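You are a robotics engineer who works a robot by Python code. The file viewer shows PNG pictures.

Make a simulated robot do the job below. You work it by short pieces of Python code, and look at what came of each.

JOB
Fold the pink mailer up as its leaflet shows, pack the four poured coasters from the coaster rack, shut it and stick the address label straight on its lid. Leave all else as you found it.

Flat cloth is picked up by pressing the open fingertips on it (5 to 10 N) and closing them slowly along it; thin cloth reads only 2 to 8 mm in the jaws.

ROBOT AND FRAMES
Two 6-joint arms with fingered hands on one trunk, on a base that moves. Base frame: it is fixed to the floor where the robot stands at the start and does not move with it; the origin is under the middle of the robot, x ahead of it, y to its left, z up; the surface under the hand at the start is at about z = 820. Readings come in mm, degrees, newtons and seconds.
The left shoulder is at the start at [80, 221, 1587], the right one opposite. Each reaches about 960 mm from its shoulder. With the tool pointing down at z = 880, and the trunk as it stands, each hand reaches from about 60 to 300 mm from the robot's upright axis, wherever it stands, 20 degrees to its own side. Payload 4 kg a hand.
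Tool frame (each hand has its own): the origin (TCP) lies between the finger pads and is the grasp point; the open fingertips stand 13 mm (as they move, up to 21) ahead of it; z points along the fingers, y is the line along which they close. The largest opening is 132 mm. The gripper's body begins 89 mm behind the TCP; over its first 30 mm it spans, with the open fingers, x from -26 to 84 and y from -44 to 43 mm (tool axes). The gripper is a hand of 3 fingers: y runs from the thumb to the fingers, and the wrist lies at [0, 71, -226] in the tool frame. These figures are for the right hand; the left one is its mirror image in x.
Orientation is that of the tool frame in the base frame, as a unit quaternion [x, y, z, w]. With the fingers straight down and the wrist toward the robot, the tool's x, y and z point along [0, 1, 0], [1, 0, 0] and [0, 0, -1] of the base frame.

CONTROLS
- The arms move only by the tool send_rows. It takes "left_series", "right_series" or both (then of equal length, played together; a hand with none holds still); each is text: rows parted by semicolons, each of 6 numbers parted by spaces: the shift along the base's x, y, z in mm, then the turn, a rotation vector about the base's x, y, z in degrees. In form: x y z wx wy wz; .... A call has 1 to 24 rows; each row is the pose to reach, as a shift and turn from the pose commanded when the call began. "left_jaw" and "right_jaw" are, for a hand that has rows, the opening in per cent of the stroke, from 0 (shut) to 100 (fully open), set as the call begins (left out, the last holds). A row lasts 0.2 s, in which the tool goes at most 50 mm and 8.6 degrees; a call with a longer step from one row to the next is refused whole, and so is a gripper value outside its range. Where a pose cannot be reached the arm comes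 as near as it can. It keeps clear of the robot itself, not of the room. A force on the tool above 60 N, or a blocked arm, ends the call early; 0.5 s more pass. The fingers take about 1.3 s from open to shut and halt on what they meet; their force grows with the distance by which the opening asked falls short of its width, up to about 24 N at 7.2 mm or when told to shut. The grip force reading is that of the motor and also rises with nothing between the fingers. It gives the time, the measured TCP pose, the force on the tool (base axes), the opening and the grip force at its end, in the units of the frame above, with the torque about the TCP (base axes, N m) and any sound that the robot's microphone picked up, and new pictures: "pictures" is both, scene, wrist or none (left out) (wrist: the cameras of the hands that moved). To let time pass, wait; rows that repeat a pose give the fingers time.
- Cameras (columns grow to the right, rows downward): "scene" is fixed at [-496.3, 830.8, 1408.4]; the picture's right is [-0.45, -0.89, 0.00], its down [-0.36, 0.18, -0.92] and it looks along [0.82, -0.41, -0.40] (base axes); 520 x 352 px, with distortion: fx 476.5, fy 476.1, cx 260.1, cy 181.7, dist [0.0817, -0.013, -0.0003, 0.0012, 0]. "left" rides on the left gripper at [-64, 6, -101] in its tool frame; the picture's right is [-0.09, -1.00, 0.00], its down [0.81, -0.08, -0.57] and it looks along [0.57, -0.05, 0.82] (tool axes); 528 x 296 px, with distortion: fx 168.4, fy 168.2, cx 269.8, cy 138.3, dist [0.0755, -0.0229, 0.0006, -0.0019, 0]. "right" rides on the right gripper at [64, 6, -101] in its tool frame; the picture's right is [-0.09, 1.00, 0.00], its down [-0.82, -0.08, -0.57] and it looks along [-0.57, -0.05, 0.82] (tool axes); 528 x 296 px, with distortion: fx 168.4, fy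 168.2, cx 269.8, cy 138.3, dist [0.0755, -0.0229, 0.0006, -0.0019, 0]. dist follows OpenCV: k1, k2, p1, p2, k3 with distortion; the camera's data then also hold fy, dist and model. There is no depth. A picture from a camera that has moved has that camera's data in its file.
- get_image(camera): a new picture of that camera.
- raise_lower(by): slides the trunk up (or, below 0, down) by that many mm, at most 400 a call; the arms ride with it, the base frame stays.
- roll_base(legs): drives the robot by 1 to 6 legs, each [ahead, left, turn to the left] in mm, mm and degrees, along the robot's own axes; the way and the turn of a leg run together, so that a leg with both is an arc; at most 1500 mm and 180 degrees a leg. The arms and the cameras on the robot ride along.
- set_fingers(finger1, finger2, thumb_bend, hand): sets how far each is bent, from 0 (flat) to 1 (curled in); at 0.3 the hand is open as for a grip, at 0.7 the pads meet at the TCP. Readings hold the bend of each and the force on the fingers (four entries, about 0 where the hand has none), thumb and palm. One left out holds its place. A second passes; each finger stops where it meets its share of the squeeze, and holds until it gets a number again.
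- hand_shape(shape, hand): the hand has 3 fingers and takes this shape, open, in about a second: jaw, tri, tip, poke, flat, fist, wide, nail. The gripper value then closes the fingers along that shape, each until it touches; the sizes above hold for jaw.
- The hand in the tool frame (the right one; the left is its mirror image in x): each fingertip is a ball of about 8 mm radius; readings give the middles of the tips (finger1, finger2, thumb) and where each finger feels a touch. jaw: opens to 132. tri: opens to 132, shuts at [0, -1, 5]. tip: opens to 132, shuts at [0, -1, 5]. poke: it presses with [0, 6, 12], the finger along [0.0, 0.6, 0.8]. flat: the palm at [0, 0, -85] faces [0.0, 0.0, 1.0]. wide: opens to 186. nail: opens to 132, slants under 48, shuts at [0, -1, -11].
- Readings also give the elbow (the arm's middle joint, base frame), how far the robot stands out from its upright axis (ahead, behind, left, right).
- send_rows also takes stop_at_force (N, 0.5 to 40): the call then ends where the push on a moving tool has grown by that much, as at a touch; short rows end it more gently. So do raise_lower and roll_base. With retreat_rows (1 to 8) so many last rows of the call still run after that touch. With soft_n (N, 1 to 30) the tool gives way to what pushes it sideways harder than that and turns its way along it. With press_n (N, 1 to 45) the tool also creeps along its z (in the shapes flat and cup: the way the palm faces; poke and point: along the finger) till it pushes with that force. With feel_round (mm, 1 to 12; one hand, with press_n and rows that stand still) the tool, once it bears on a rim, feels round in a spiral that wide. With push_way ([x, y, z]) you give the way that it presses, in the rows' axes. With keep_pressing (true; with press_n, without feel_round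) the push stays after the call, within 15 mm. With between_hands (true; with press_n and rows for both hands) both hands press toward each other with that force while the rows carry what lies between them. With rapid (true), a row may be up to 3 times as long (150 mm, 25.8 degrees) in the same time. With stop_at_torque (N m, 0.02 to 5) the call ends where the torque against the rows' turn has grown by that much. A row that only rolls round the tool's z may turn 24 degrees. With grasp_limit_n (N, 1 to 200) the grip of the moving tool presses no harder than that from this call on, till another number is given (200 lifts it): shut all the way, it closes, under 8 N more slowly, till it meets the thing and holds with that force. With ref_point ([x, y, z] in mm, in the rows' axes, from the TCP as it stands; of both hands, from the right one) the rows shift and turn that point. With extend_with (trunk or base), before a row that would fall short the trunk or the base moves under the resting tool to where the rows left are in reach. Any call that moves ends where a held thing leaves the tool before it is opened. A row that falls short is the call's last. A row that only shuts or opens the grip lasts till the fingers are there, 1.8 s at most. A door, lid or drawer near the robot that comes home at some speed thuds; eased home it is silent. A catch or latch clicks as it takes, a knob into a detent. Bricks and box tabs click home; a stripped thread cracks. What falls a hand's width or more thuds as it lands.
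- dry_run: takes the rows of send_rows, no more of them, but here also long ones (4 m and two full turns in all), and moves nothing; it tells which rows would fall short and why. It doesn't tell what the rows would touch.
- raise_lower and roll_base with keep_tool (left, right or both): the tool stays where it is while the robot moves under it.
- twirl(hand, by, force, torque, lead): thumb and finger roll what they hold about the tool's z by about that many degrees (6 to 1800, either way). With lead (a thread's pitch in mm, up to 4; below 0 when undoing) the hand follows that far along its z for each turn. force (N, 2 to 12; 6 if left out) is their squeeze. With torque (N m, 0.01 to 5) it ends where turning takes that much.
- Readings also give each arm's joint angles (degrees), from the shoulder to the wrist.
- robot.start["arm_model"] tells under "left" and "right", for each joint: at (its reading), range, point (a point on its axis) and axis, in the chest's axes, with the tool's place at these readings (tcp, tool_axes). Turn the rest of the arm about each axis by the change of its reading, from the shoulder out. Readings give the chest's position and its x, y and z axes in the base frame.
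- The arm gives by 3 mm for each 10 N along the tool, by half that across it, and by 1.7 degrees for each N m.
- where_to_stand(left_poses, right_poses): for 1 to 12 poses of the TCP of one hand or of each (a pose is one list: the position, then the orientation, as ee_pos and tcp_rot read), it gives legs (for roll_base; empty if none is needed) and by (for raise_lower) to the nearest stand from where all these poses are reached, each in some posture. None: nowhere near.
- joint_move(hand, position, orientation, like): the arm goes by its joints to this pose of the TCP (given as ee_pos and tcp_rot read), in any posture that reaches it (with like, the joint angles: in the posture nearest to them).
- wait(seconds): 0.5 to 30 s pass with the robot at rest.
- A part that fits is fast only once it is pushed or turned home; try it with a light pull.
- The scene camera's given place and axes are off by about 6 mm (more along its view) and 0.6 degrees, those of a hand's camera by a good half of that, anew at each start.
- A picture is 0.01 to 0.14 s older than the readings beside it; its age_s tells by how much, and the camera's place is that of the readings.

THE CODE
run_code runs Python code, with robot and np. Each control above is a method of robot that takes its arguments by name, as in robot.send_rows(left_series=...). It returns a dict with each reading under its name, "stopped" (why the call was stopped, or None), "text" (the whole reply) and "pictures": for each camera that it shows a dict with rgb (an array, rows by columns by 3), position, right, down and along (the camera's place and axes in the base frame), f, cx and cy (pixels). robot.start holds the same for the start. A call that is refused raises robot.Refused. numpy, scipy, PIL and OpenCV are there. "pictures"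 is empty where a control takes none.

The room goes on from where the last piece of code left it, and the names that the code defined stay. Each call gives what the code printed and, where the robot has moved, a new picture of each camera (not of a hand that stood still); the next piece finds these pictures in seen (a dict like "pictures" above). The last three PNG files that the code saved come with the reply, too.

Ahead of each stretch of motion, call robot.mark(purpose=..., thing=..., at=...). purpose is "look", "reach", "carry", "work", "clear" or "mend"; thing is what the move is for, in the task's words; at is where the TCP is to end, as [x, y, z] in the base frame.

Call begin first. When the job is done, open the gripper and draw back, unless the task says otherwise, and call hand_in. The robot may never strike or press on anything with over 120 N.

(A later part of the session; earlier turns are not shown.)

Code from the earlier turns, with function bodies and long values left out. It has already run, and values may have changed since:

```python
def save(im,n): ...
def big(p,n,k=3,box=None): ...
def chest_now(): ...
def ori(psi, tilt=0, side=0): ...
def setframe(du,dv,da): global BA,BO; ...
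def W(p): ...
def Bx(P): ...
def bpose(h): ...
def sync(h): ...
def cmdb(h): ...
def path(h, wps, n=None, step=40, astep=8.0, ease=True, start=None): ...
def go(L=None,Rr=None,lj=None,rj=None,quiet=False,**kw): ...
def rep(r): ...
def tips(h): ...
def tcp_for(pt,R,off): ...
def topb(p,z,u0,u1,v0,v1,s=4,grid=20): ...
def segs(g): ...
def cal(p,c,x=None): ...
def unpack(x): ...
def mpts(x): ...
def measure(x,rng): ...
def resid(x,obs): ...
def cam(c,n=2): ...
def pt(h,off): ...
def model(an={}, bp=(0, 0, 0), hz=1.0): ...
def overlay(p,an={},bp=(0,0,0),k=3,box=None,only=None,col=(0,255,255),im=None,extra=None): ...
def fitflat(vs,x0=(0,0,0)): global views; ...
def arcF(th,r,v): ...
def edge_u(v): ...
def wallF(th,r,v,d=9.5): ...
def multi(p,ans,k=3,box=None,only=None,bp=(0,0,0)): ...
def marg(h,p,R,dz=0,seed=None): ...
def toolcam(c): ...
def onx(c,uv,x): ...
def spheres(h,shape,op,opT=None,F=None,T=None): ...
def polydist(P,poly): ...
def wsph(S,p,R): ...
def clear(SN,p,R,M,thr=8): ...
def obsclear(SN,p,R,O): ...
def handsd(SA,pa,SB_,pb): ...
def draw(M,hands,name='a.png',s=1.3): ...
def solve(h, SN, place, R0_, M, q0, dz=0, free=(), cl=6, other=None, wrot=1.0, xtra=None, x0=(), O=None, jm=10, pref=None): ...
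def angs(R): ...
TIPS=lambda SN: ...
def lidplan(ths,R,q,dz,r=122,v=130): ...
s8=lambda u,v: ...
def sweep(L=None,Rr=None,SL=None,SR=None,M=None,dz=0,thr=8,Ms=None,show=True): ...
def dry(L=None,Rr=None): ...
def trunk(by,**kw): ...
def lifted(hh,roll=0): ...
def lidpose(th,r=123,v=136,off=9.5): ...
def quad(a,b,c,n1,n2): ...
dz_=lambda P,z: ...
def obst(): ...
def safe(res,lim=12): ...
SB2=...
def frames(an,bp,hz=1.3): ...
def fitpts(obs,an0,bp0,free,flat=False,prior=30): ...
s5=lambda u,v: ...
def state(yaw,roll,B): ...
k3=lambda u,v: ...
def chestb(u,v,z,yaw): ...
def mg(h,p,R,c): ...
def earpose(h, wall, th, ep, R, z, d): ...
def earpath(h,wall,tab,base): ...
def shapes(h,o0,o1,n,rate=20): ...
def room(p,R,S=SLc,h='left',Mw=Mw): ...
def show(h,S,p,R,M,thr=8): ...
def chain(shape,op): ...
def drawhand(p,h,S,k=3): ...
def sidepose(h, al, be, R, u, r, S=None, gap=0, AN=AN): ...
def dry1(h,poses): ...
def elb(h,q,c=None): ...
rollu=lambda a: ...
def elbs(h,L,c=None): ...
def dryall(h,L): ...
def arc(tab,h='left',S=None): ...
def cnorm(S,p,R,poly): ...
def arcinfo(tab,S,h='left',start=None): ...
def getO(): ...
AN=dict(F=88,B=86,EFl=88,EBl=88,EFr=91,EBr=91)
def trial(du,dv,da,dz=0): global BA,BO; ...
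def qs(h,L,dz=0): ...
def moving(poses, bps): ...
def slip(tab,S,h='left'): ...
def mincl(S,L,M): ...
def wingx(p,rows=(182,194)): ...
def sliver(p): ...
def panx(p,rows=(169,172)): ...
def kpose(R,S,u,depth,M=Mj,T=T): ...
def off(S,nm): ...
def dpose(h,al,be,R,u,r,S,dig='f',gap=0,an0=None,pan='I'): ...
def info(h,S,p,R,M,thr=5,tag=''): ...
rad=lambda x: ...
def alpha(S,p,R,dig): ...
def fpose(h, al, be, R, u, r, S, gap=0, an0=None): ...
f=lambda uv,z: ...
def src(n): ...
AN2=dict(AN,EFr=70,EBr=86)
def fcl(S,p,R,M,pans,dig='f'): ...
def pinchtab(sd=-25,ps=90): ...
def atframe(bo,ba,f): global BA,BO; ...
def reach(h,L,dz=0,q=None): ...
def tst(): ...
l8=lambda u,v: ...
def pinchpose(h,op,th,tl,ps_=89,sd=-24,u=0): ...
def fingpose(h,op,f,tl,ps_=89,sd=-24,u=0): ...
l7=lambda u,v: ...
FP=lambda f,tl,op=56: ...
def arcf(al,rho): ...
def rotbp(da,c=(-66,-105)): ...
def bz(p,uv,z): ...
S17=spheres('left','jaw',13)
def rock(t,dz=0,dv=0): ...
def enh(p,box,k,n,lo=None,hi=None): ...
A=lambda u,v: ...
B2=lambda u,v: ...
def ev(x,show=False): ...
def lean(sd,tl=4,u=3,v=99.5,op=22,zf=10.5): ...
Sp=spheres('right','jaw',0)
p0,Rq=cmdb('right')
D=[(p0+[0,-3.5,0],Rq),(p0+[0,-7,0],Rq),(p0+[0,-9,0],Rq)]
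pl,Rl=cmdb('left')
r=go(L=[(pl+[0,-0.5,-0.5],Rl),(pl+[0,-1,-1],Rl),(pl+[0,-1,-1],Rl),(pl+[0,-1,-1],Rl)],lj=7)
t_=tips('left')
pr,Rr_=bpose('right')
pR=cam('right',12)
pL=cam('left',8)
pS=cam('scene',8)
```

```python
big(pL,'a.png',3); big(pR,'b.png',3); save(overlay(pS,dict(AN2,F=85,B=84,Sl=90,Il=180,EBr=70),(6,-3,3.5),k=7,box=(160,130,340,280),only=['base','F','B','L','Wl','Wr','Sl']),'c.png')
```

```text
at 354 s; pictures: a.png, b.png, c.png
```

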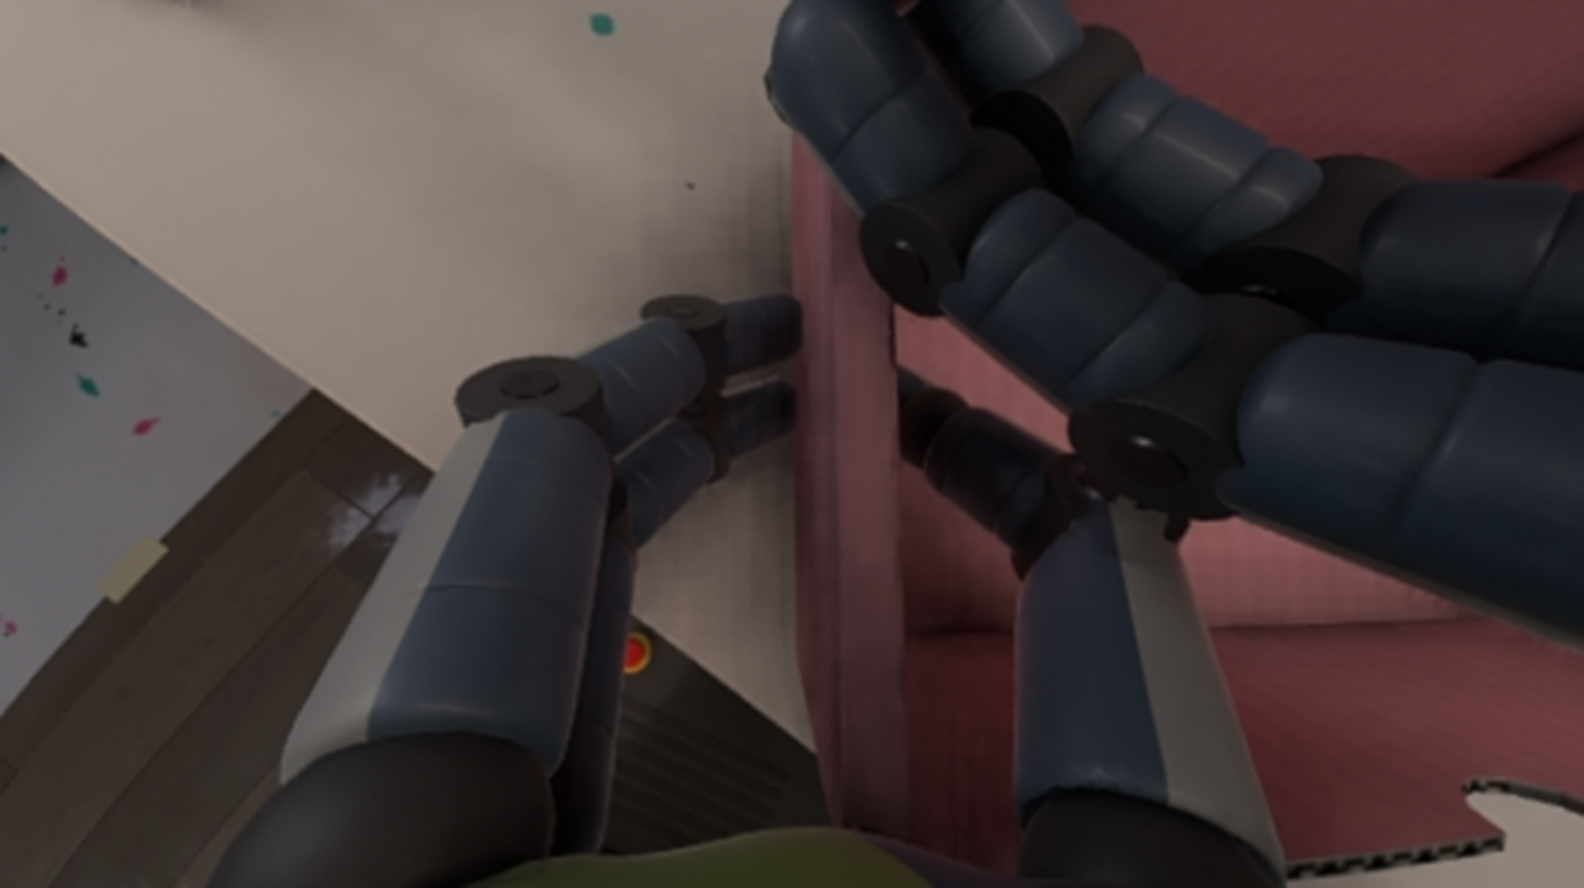

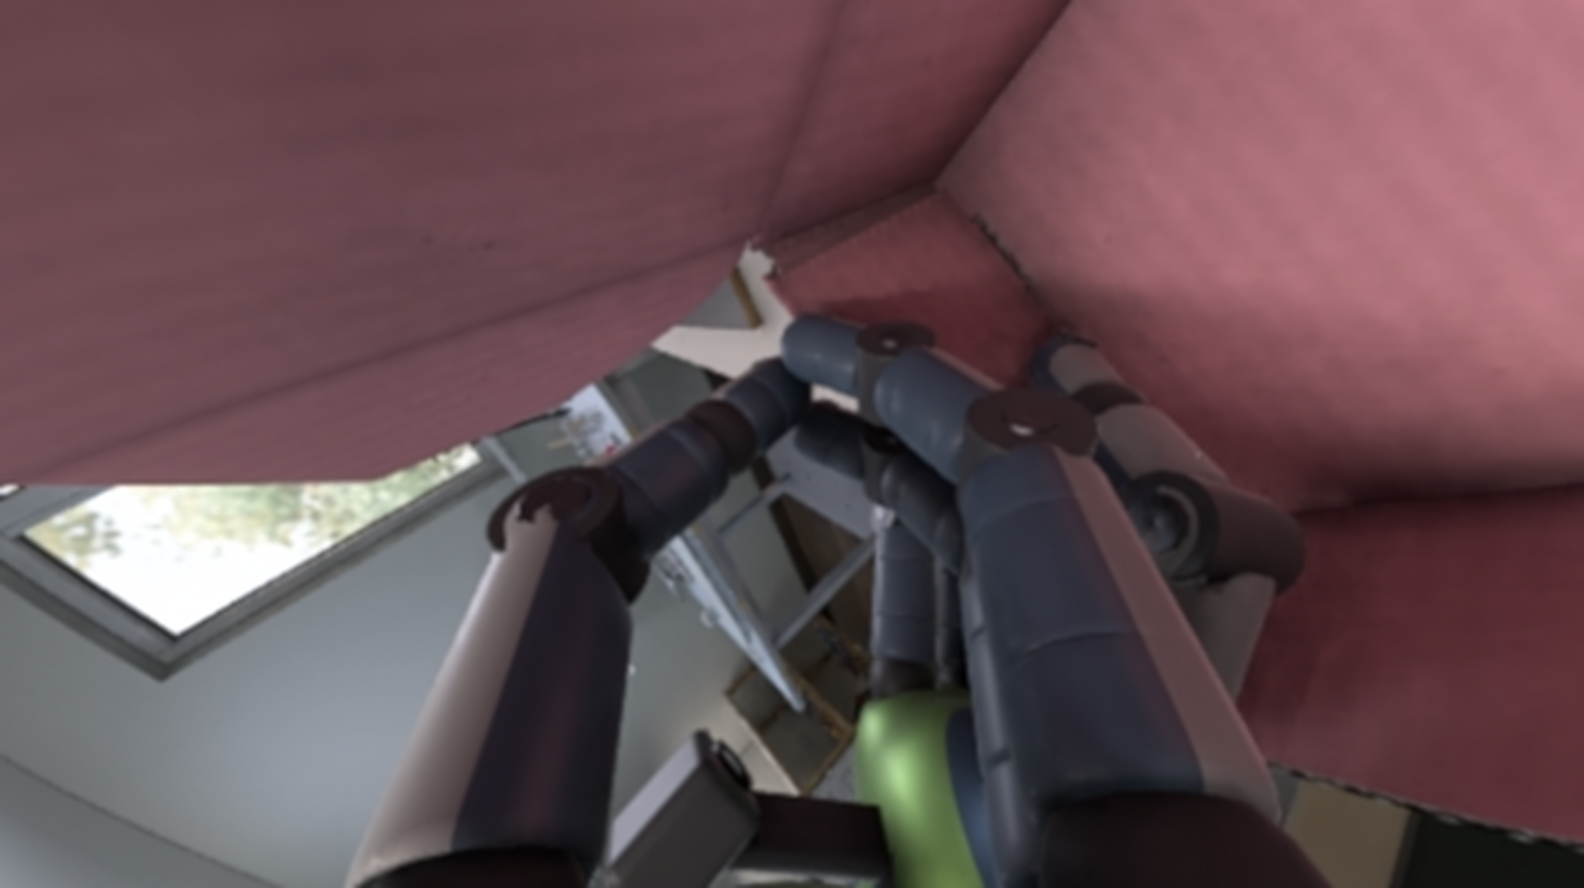

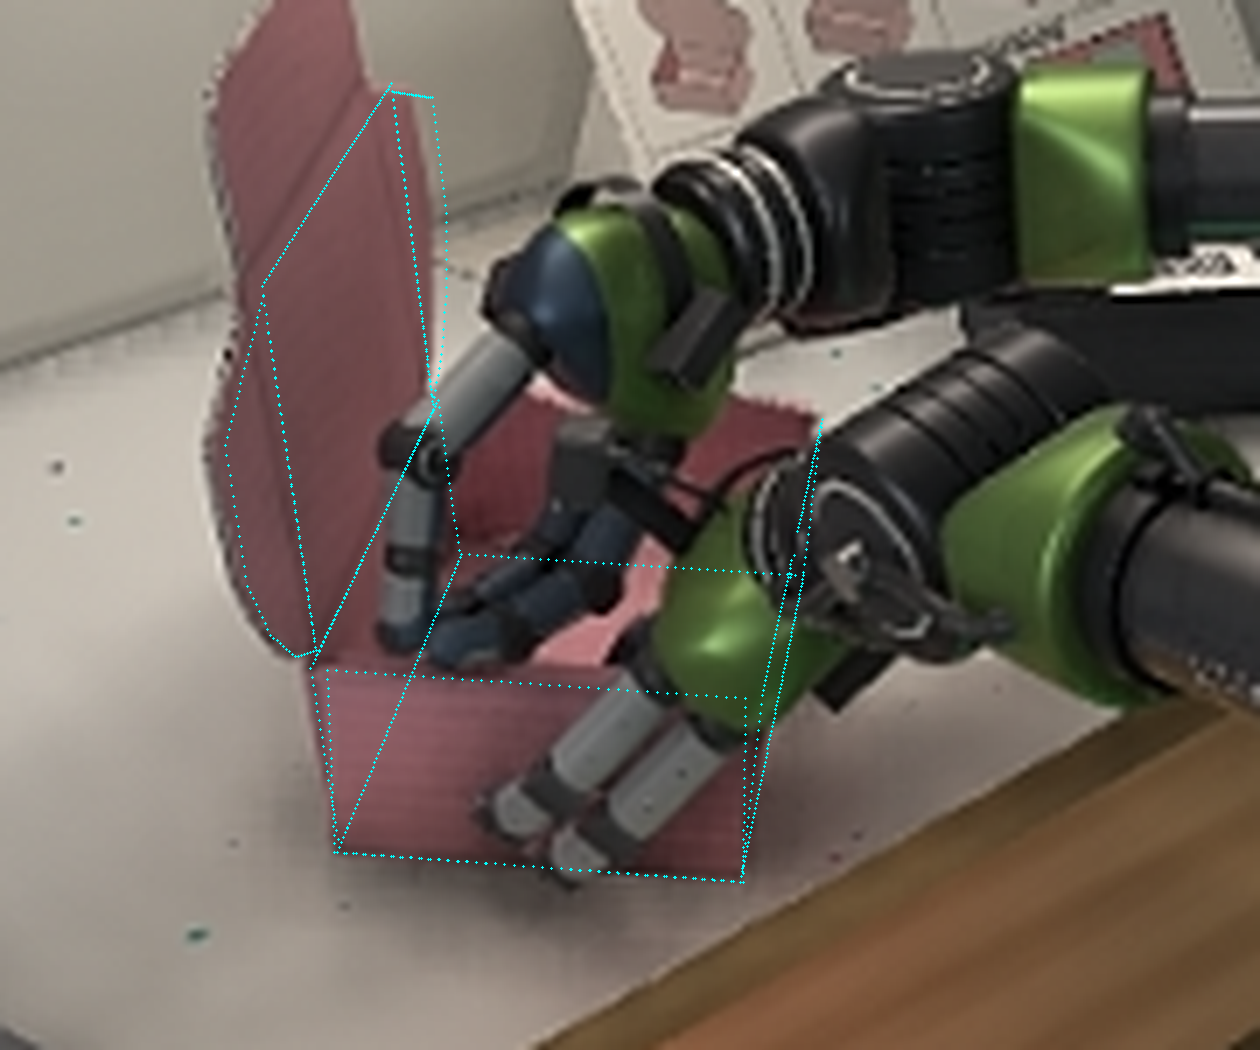

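```python
setframe(6,-3,3.5); O=getO(); ch=chest_now()
Mh=model(dict(AN2,F=85,B=84,L=-2,Sl=90,Il=180,EBr=68,EFr=65))
# right: true commanded pose is ~4 mm under the measured one
p0,Rq=cmdb('right'); print(p0,bpose('right')[0])
Rg=ori(-179,1,-56)
C1=path('right',[(p0+[-2,-4,22],Rq),((5,20,135),ori(-150,-42,-18)),((-30,-90,135),ori(-166,-26,-36)),((-42,-165,100),ori(-176,-10,-50))],step=42)
C2=path('right',[((-35,-178,58),ori(-179,-2,-55)),((-12,-165,40),Rg)],start=C1[-1],n=4)
C3=path('right',[((2,-135,37),Rg),((2,-92,37),Rg)],start=C2[-1],n=3)
So=spheres('right','wide',176)
SS=[Sp]*len(C1)+[[spheres('right','wide',o) for o in (60,120,176,176)][i] for i in range(4)]+[So]*3
sweep(Rr=C1+C2+C3,SL=S17,SR=SS,M=Mh,thr=10)
sweep(Rr=C2+C3,SL=S17,SR=So,M=Mh,thr=10)
print(dryall('right',C1+C2+C3),len(C1))
```

```text
[ 38.58579257 100.41001187  83.        ] [ 35.6818651  101.88215384  85.6       ]
16 rows {'hands th1/f21': (28.3, 0), 'r cam-leaflet': (13.1, 12), 'r f23-F': (1.8, 15), 'r f22-F': (-3.6, 15), 'r f13-F': (8.4, 15), 'r f12-F': (8.4, 15), 'r th3-B': (9.8, 15), 'r th2-B': (4.8, 15), 'r f23-EFr': (1.9, 15), 'r f22-EFr': (-3.6, 15), 'r f13-EFr': (8.4, 15), 'r f12-EFr': (8.4, 15), 'r th3-EBr': (9.8, 15), 'r th2-EBr': (4.8, 15), 'r th1-Wr': (9.1, 15), 'r th2-Wr': (9.1, 15)}
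  end q {'left': [-21, -22, 104, 18, -27, 109], 'right': [3, 25, 47, 68, -71, 146]}
7 rows {'r cam-leaflet': (13.1, 3), 'r f23-F': (1.8, 6), 'r f22-F': (-3.6, 6), 'r f13-F': (8.4, 6), 'r f12-F': (8.4, 6), 'r th3-B': (9.8, 6), 'r th2-B': (4.8, 6), 'r f23-EFr': (1.9, 6), 'r f22-EFr': (-3.6, 6), 'r f13-EFr': (8.4, 6), 'r f12-EFr': (8.4, 6), 'r th3-EBr': (9.8, 6), 'r th2-EBr': (4.8, 6), 'r th1-Wr': (9.1, 6), 'r th2-Wr': (9.1, 6)}
  end q {'left': [-21, -22, 104, 18, -27, 109], 'right': [3, 25, 47, 68, -71, 146]}
every row is in reach 9
at 354 s; pictures: scene
```

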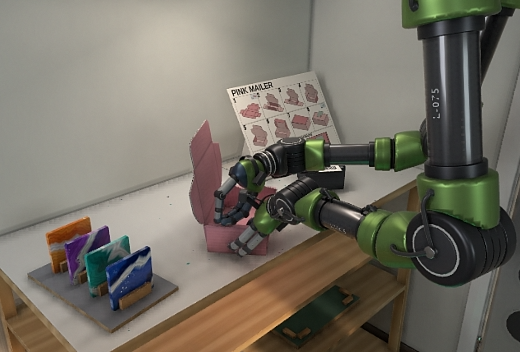

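```python
C1=path('right',[(p0+[-2,-4,22],Rq),((5,20,135),ori(-150,-42,-18)),((-30,-85,135),ori(-166,-26,-36)),((-46,-150,105),ori(-176,-10,-48))],step=42)
C2=path('right',[((-40,-166,62),ori(-179,-2,-53)),((-14,-152,42),ori(-179,1,-54)),((-2,-135,38),Rg)],start=C1[-1],n=5)
SS=[Sp]*len(C1)+[spheres('right','wide',o) for o in (50,100,150,180,180)]
sweep(Rr=C1+C2,SL=S17,SR=SS,M=Mh,thr=10); sweep(Rr=C2,SL=S17,SR=spheres('right','wide',182),M=Mh,thr=10); sweep(Rr=C2[:3],SL=S17,SR=Sp,M=Mh,thr=10)
print(dryall('right',C1+C2))
robot.mark(purpose='reach',thing='front and back walls of the mailer',at=W(np.array([0,-90,37.])).tolist())
r=go(Rr=C1)
if not r['stopped']:
    r=go(Rr=C2[:3],rj=98,grasp_limit_n=200)
print(np.round(tips('right'),1),np.round(tips('left'),1))
pL=cam('left',3); pS=cam('scene',3); pR=cam('right',3); big(pL,'a.png',3); save(overlay(pS,dict(AN2,F=85,B=84,L=-2,Sl=90,Il=180,EBr=70),k=5,box=SB2,only=['base','F','B','L','Wl','Wr','Sl']),'b.png'); save(overlay(pR,dict(AN2,F=85,B=84,L=-2,Sl=90,Il=180,EBr=68,EFr=65),only=['base','F','B','Wr','EFr','EBr']),'c.png')
```

```text
14 rows {'hands th1/f21': (28.0, 0), 'r cam-leaflet': (24.3, 12)}
  end q {'left': [-21, -22, 104, 18, -27, 109], 'right': [8, 30, 38, 68, -73, 141]}
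5 rows {'r cam-leaflet': (24.3, 3)}
  end q {'left': [-21, -22, 104, 18, -27, 109], 'right': [8, 30, 38, 68, -73, 141]}
3 rows {}
  end q {'left': [-21, -22, 104, 18, -27, 109], 'right': [11, 24, 52, 65, -78, 144]}
every row is in reach
t 355.4 stopped: stopped in row 3 (right hand): the held thing left the tool; the commanded pose is now the measured one chest z 1451.2
  left box [  2.  102.6  22.8] err [ 1.1 -1.1  0.8] 0.1 F [0.  0.  0.5] open 13.4 ff [3.2, 4.1, 0.0, 0.0, 7.6, 0.0]
  right box [32.  91.4 95.7] err [0. 0. 0.] 0.0 F [1.2 0.3 0.3] open 0.4 ff [0.0, 0.1, 0.0, 0.0, 0.0, 0.0]
     left_touch: [[-11.8, 2.7, 4.3], [11.6, 0.9, 5.4], [-0.4, -8.4, 1.2]]
     right joints allow a turn about the tool's z of: [40.0, -300.0]
     stops so far: 1, the hardest at 64 N
     stopped in row 3 (right hand): the held thing left the tool; the commanded pose is now the measured one
[[ 40.8  85.4  86.7]
 [ 22.2 100.3  86.7]
 [ 37.4  96.9  98.3]] [[ 14.7 110.6  26.3]
 [ -4.5 109.8  11.5]
 [  2.6  87.   22.5]]
at 355 s; pictures: scene, right, a.png, b.png, c.png
```

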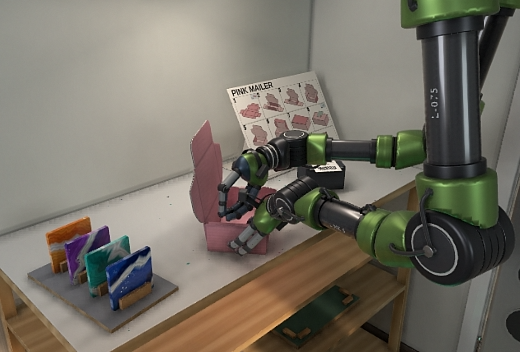

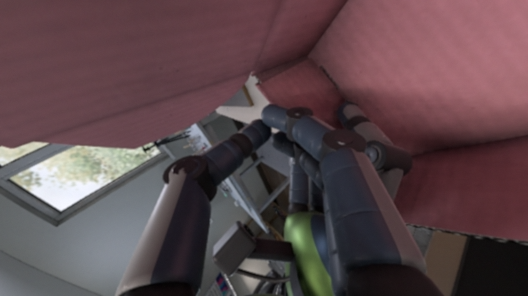

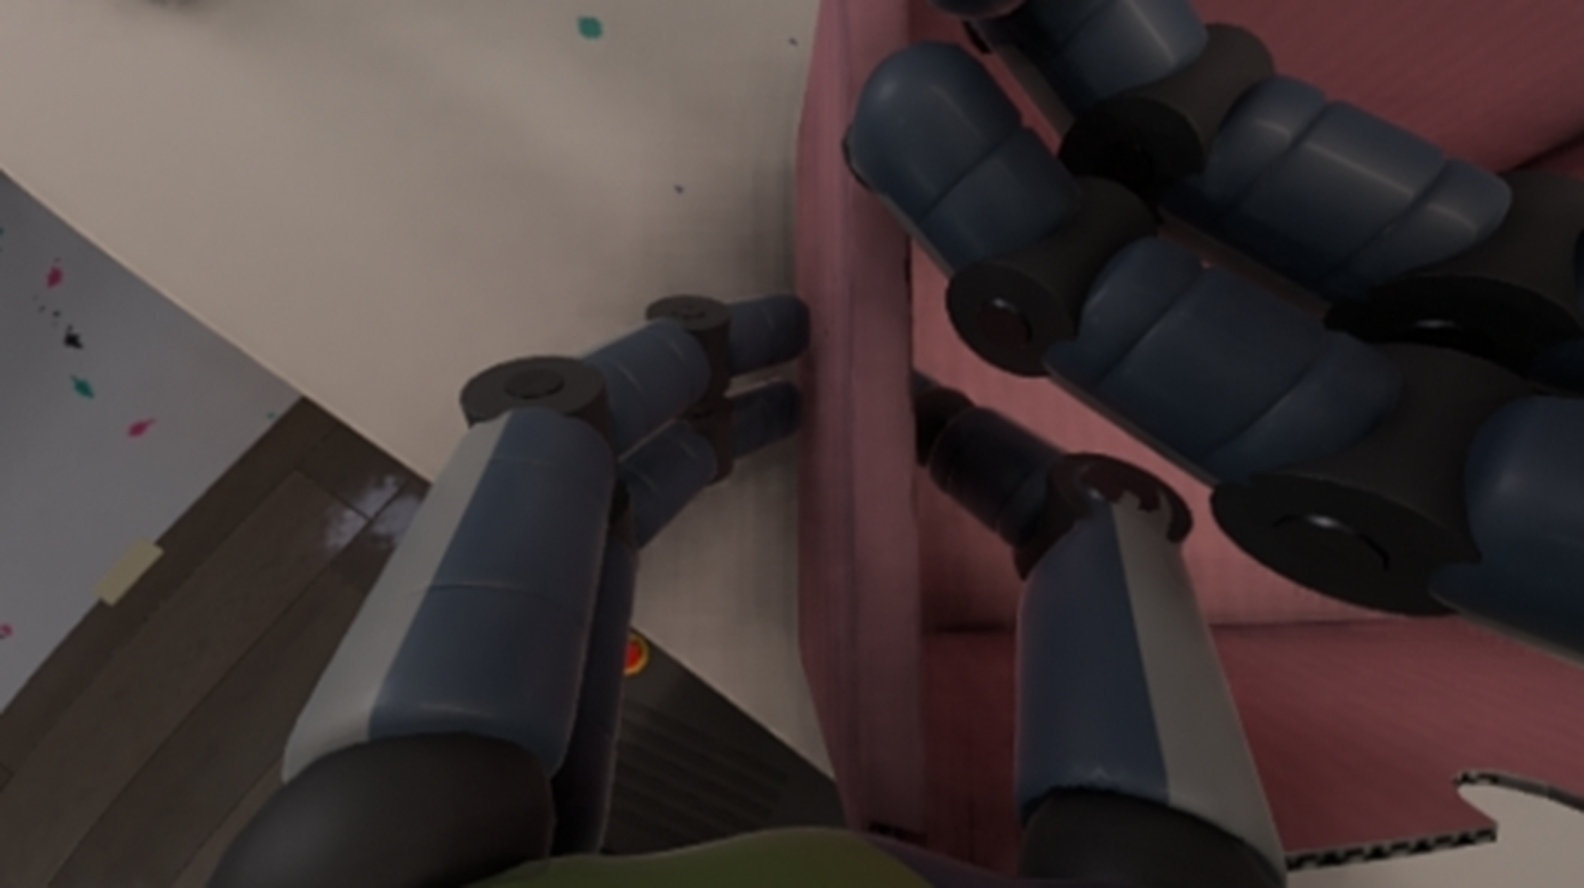

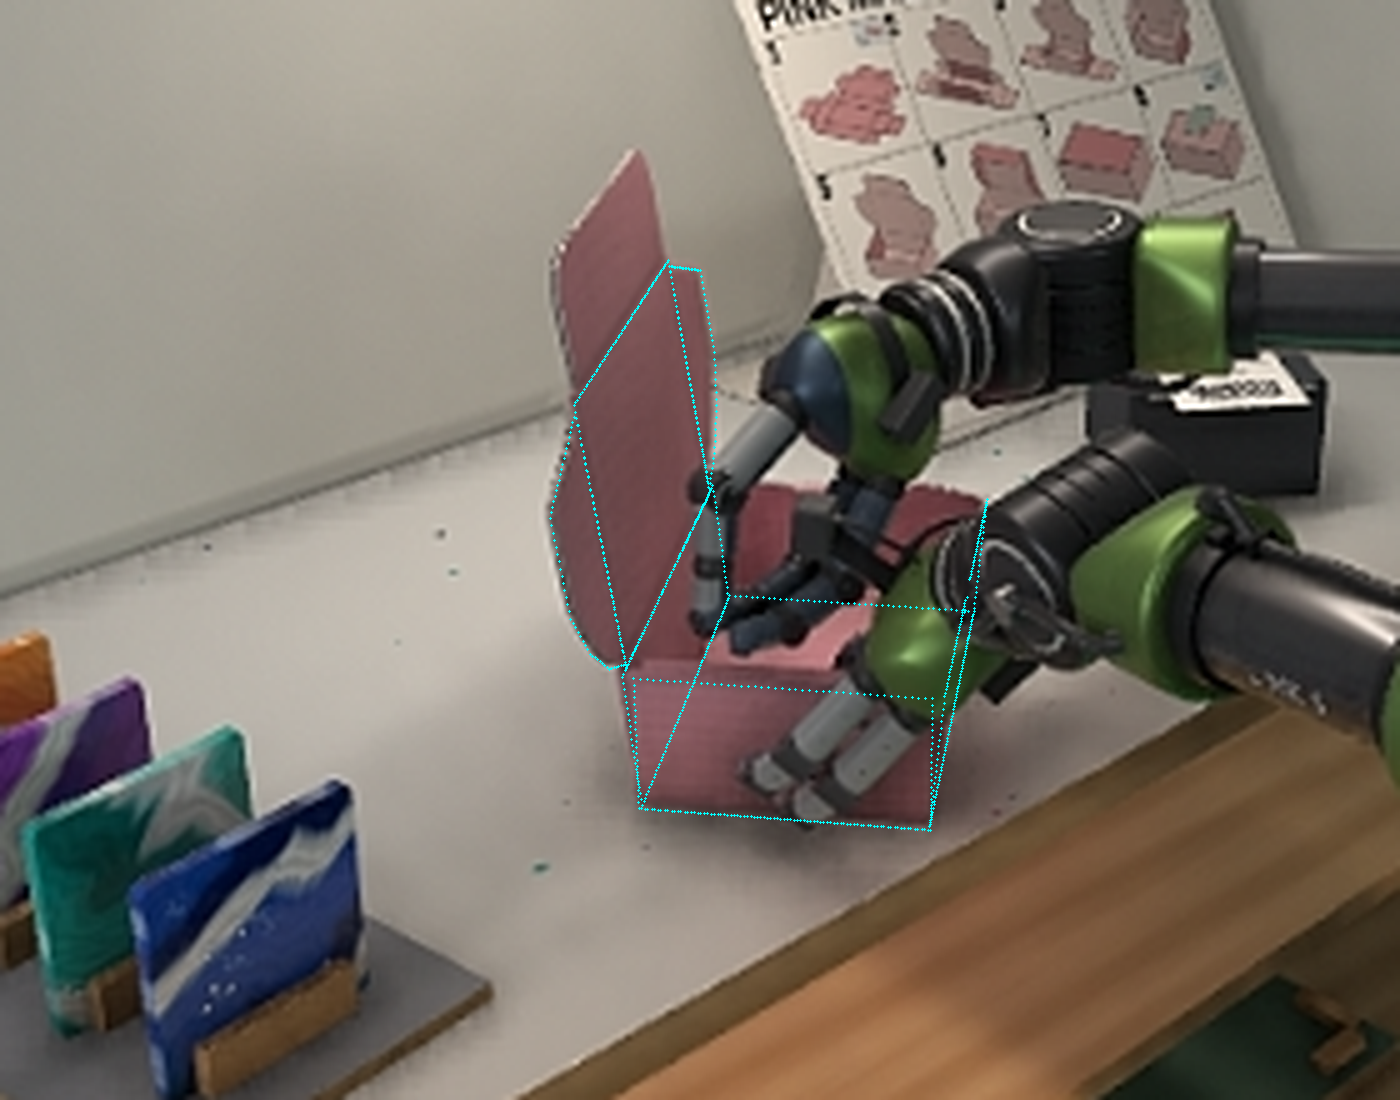

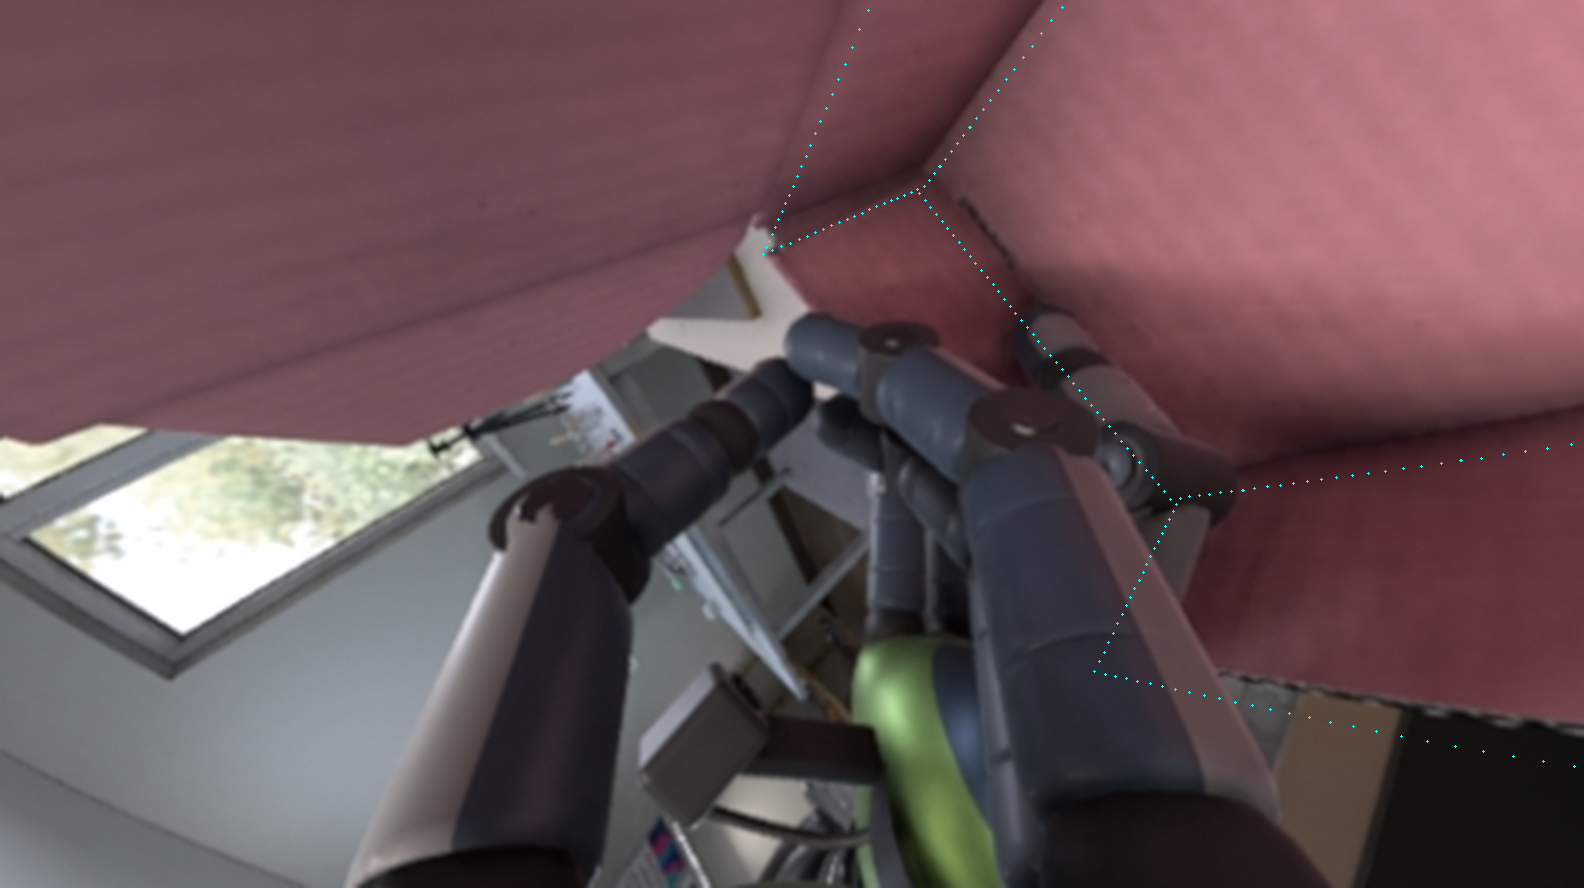

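```python
sync('right')
C1=path('right',[((22,65,120),ori(-146,-45,-13)),((0,5,137),ori(-152,-40,-20)),((-30,-85,135),ori(-166,-26,-36)),((-46,-150,105),ori(-176,-10,-48))],step=42)
sweep(Rr=C1,SL=S17,SR=Sp,M=Mh,thr=10); print(dryall('right',C1+C2))
r=go(Rr=C1)
if not r['stopped']:
    r=go(Rr=C2[:3],rj=98,grasp_limit_n=200)
print(np.round(tips('right'),1),np.round(tips('left'),1))
ANn=dict(AN2,F=85,B=84,L=-2,Sl=90,Il=180,EBr=68,EFr=65)
pL=cam('left',3); pS=cam('scene',3); pR=cam('right',3); save(overlay(pL,ANn,only=['base','F','B','EFr','EBr']),'a.png'); save(overlay(pS,ANn,k=5,box=SB2,only=['base','F','B','L','Wl','Wr','Sl']),'b.png'); save(overlay(pR,ANn,only=['base','F','B','Wr','EFr','EBr']),'c.png')
```

```text
8 rows {'hands th1/f22': (37.6, 0)}
  end q {'left': [-21, -22, 105, 18, -27, 109], 'right': [12, 14, 76, 67, -83, 146]}
every row is in reach
t 357.6 stopped: None chest z 1451.8
  left box [ -0.5 103.8  23.2] err [-1.4  0.1  1.2] 0.1 F [-0.5  0.2  1.2] open 11.5 ff [1.0, 2.2, 0.0, 0.1, 3.1, 0.0]
  right box [ -45.8 -148.6  101.7] err [ 0.2  1.4 -3.3] 0.5 F [ 0.7  0.2 -0.2] open 0.4 ff [0.1, 0.0, 0.0, 0.0, 0.1, 0.1]
     left_touch: [[-12.3, 0.5, 5.5], [10.9, 1.2, 5.9], [-0.6, -8.3, 2.0]]
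     right joints allow a turn about the tool's z of: [20.0, -60.0]
     stops so far: 1, the hardest at 64 N
t 358.9 stopped: None chest z 1451.8
  left box [ -0.3 103.6  23.1] err [-1.2  0.   1.1] 0.1 F [1.1 0.2 1.4] open 9.9 ff [0.8, 1.7, 0.0, 0.0, 2.4, 0.0]
  right box [ -29.4 -159.5   51.6] err [-0.1  0.7 -2.2] 0.5 F [0.6 0.3 0. ] open 153.3 ff [0.0, 0.0, 0.1, 0.0, 0.0, 0.1]
     left_touch: [[-11.7, 1.0, 5.1], [11.3, 0.8, 5.8], [-0.1, -8.7, 2.5]]
     right joints allow a turn about the tool's z of: [20.0, -40.0]
     stops so far: 1, the hardest at 64 N
[[-111.2 -168.7   40.5]
 [-112.9 -153.6   59.2]
 [  53.5 -159.2   54.1]] [[ 12.5 111.1  26.4]
 [ -5.7 111.2  11. ]
 [  0.8  87.6  22. ]]
at 359 s; pictures: scene, right, left, a.png, b.png, c.png
```

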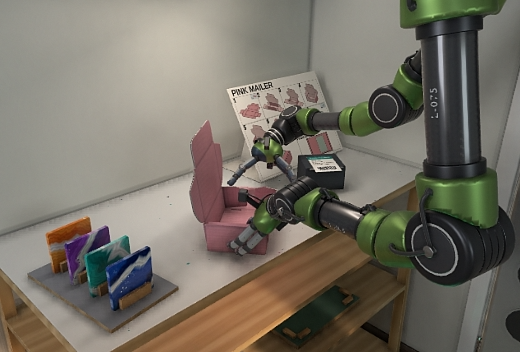

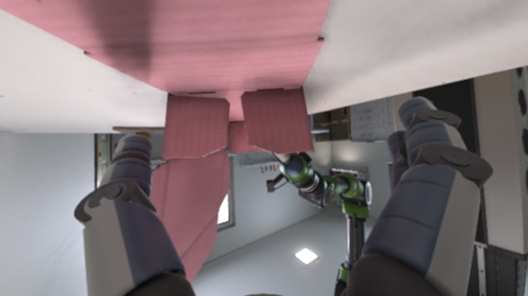

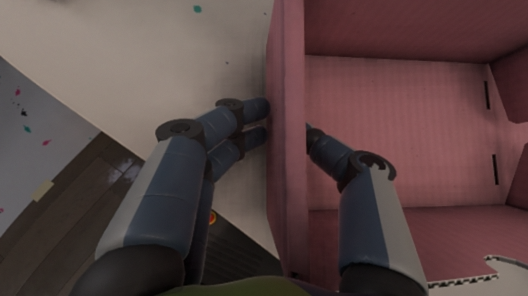

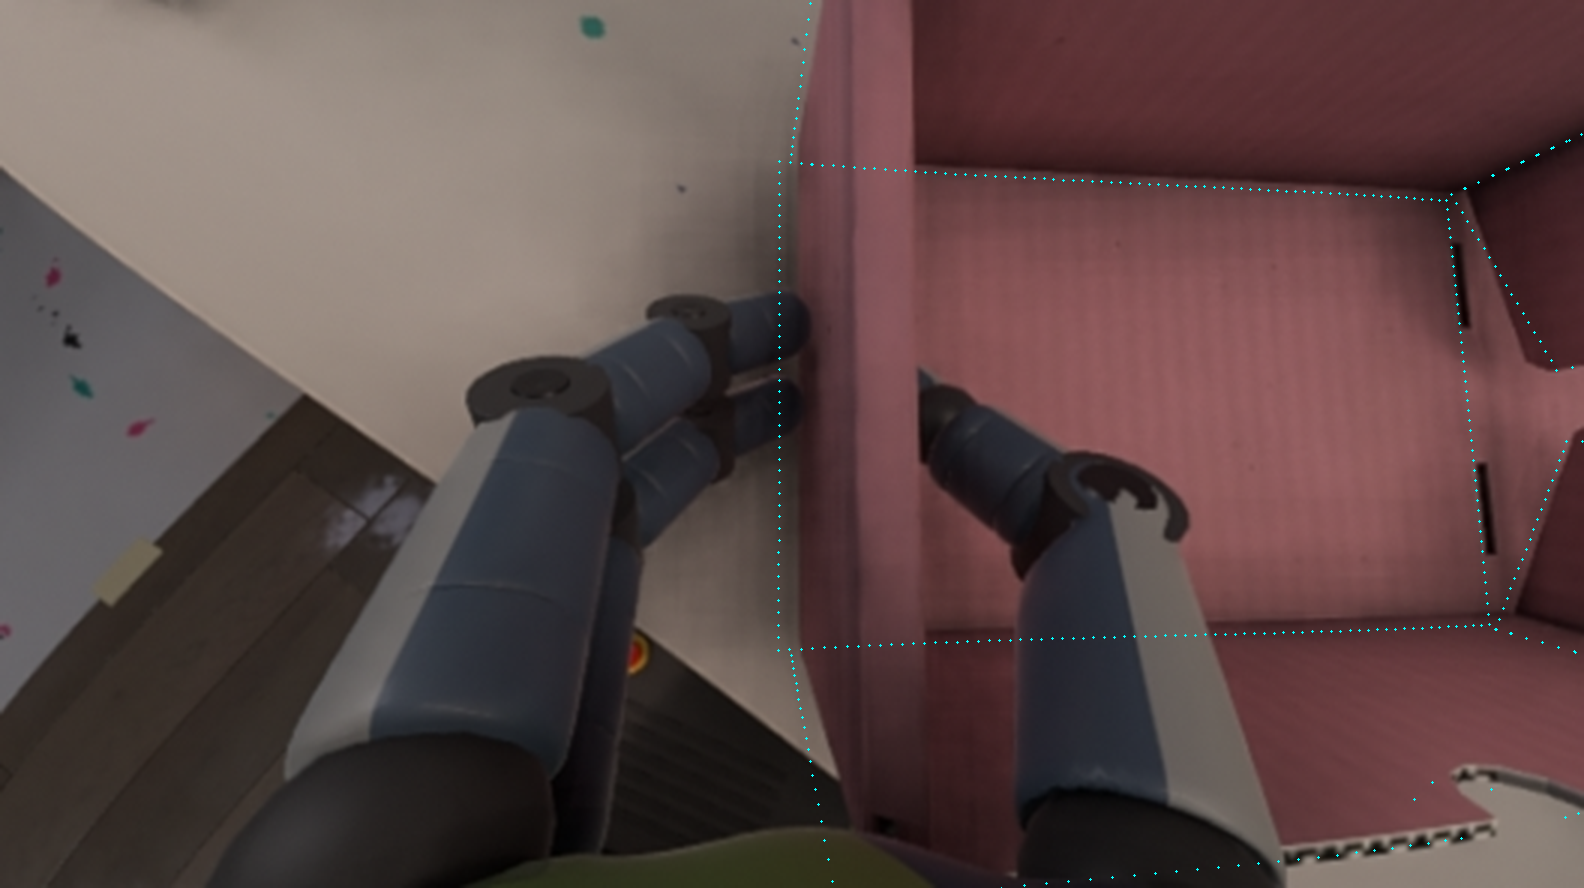

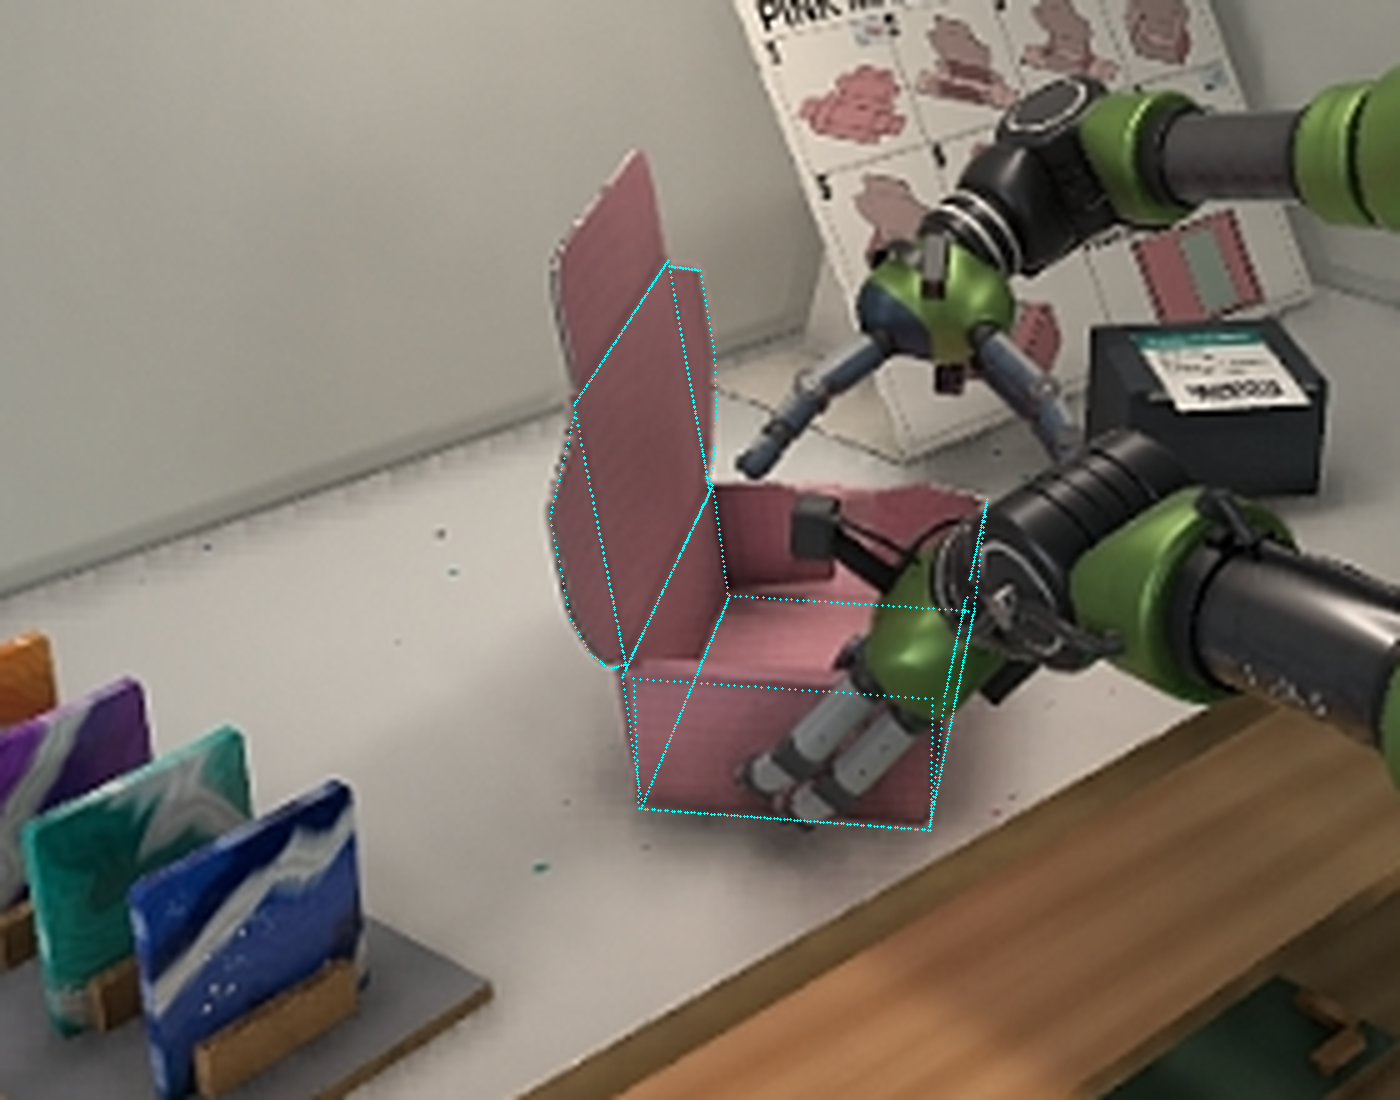

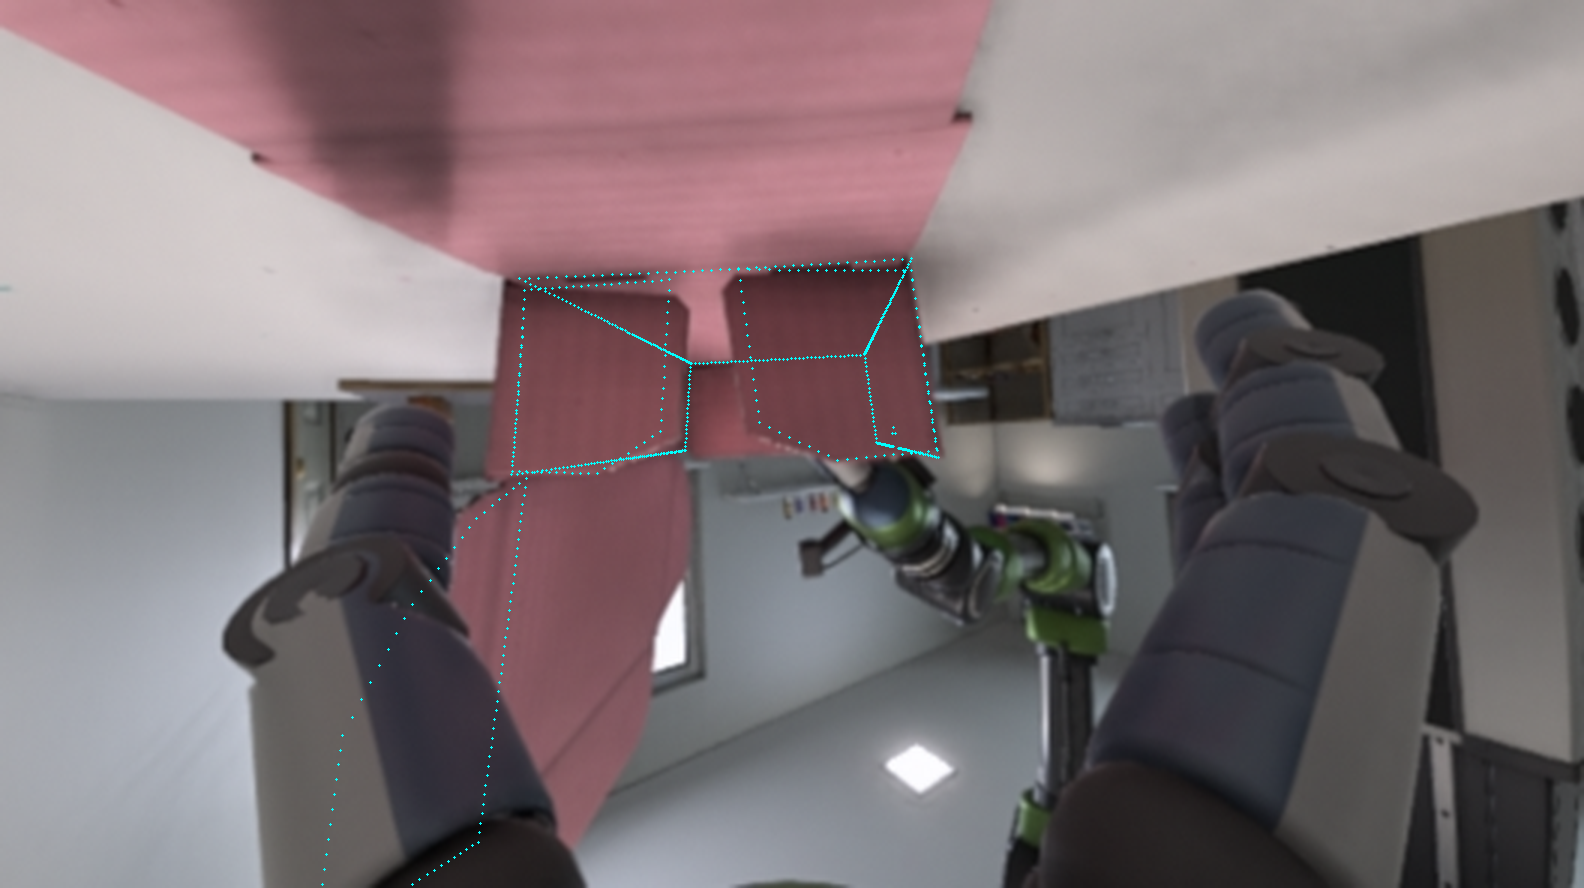

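```python
setframe(1.5,-4.5,0.3); O=getO(); sync('right')
C3=path('right',[((-10,-140,41),ori(-179,1,-55)),((-1,-118,37),Rg),((-1,-90,37),Rg)],n=5)
Mh=model(ANn)
sweep(Rr=C3,SL=S17,SR=spheres('right','wide',180),M=Mh,thr=6); print(dryall('right',C3))
robot.mark(purpose='reach',thing='front and back walls of the mailer',at=W(C3[-1][0]).tolist())
r=go(Rr=C3)
print(np.round(tips('right'),1))
if not r['stopped'] and r['right_opening']>170:
    robot.mark(purpose='work',thing='front and back walls of the mailer',at=W(C3[-1][0]).tolist())
    r=go(Rr=[(np.array([0.5,-91,37.]),Rg)]*5,rj=0,grasp_limit_n=12)
print(np.round(tips('right'),1),np.round(tips('left'),1))
pL=cam('left',3); pS=cam('scene',3); pR=cam('right',3); save(overlay(pL,AN,only=['base','F','B']),'a.png'); save(overlay(pS,AN,k=5,box=SB2,only=['base','F','B','L','Wl','Wr']),'b.png'); save(overlay(pR,AN,only=['base','F','B']),'c.png')
```

```text
5 rows {'r cam-leaflet': (24.5, 1), 'r f22-F': (-0.6, 4), 'r th2-B': (2.9, 4), 'r f22-EFr': (-0.4, 4), 'r th2-EBr': (2.9, 4)}
  end q {'left': [-21, -22, 105, 18, -27, 109], 'right': [4, 24, 48, 68, -71, 146]}
every row is in reach
t 360.6 stopped: None chest z 1452.4
  left box [ -0.9 108.3  22.8] err [-0.8  0.2  0.8] 0.1 F [-0.5  0.2 -0.5] open 10.8 ff [0.5, 1.5, 0.1, 0.1, 2.0, 0.0]
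  right box [ -2.5 -90.8  36.1] err [-1.5 -0.8 -0.9] 0.4 F [-0.1 -0.2  0.5] open 182.0 ff [0.1, 0.1, 0.0, 0.1, 0.1, 0.0]
     left_touch: [[-12.0, 0.6, 5.9], [11.2, 0.6, 5.4], [-1.0, -8.5, 1.1]]
     right joints allow a turn about the tool's z of: [20.0, -30.0]
     stops so far: 1, the hardest at 64 N
[[-102.3 -108.6   34.1]
 [-102.6  -94.8   55. ]
 [  97.   -99.3   41.6]]
t 362.1 stopped: None chest z 1452.4
  left box [ -1.1 108.3  22.8] err [-1.   0.1  0.8] 0.1 F [0.2 1.  0.3] open 10.7 ff [0.6, 1.5, 0.0, 0.1, 1.7, 0.1]
  right box [  0.1 -90.   36.9] err [-0.4  1.  -0.1] 0.2 F [-0.5 -1.3  0.5] open 161.4 ff [1.2, 0.0, 0.0, 0.0, 0.4, 0.0]
     left_mean force: [-0.3, 0.5, 0.57]
     left_touch: [[-12.1, 0.8, 5.9], [10.9, 1.6, 6.3], [0.1, -9.3, 2.2]]
     right_mean force: [0.34, -0.25, 0.06]
     right_touch: [[9.7, 71.6, -8.8], -, [-4.6, -73.6, -23.2]]
     right joints allow a turn about the tool's z of: [20.0, -30.0]
     stops so far: 1, the hardest at 64 N
[[-80.9 -98.1  28. ]
 [-92.8 -91.3  52.4]
 [ 92.1 -94.3  38.5]] [[ 11.8 115.6  26.1]
 [ -6.6 116.2  10.8]
 [ -0.5  92.8  21. ]]
at 362 s; pictures: scene, right, a.png, b.png, c.png
```

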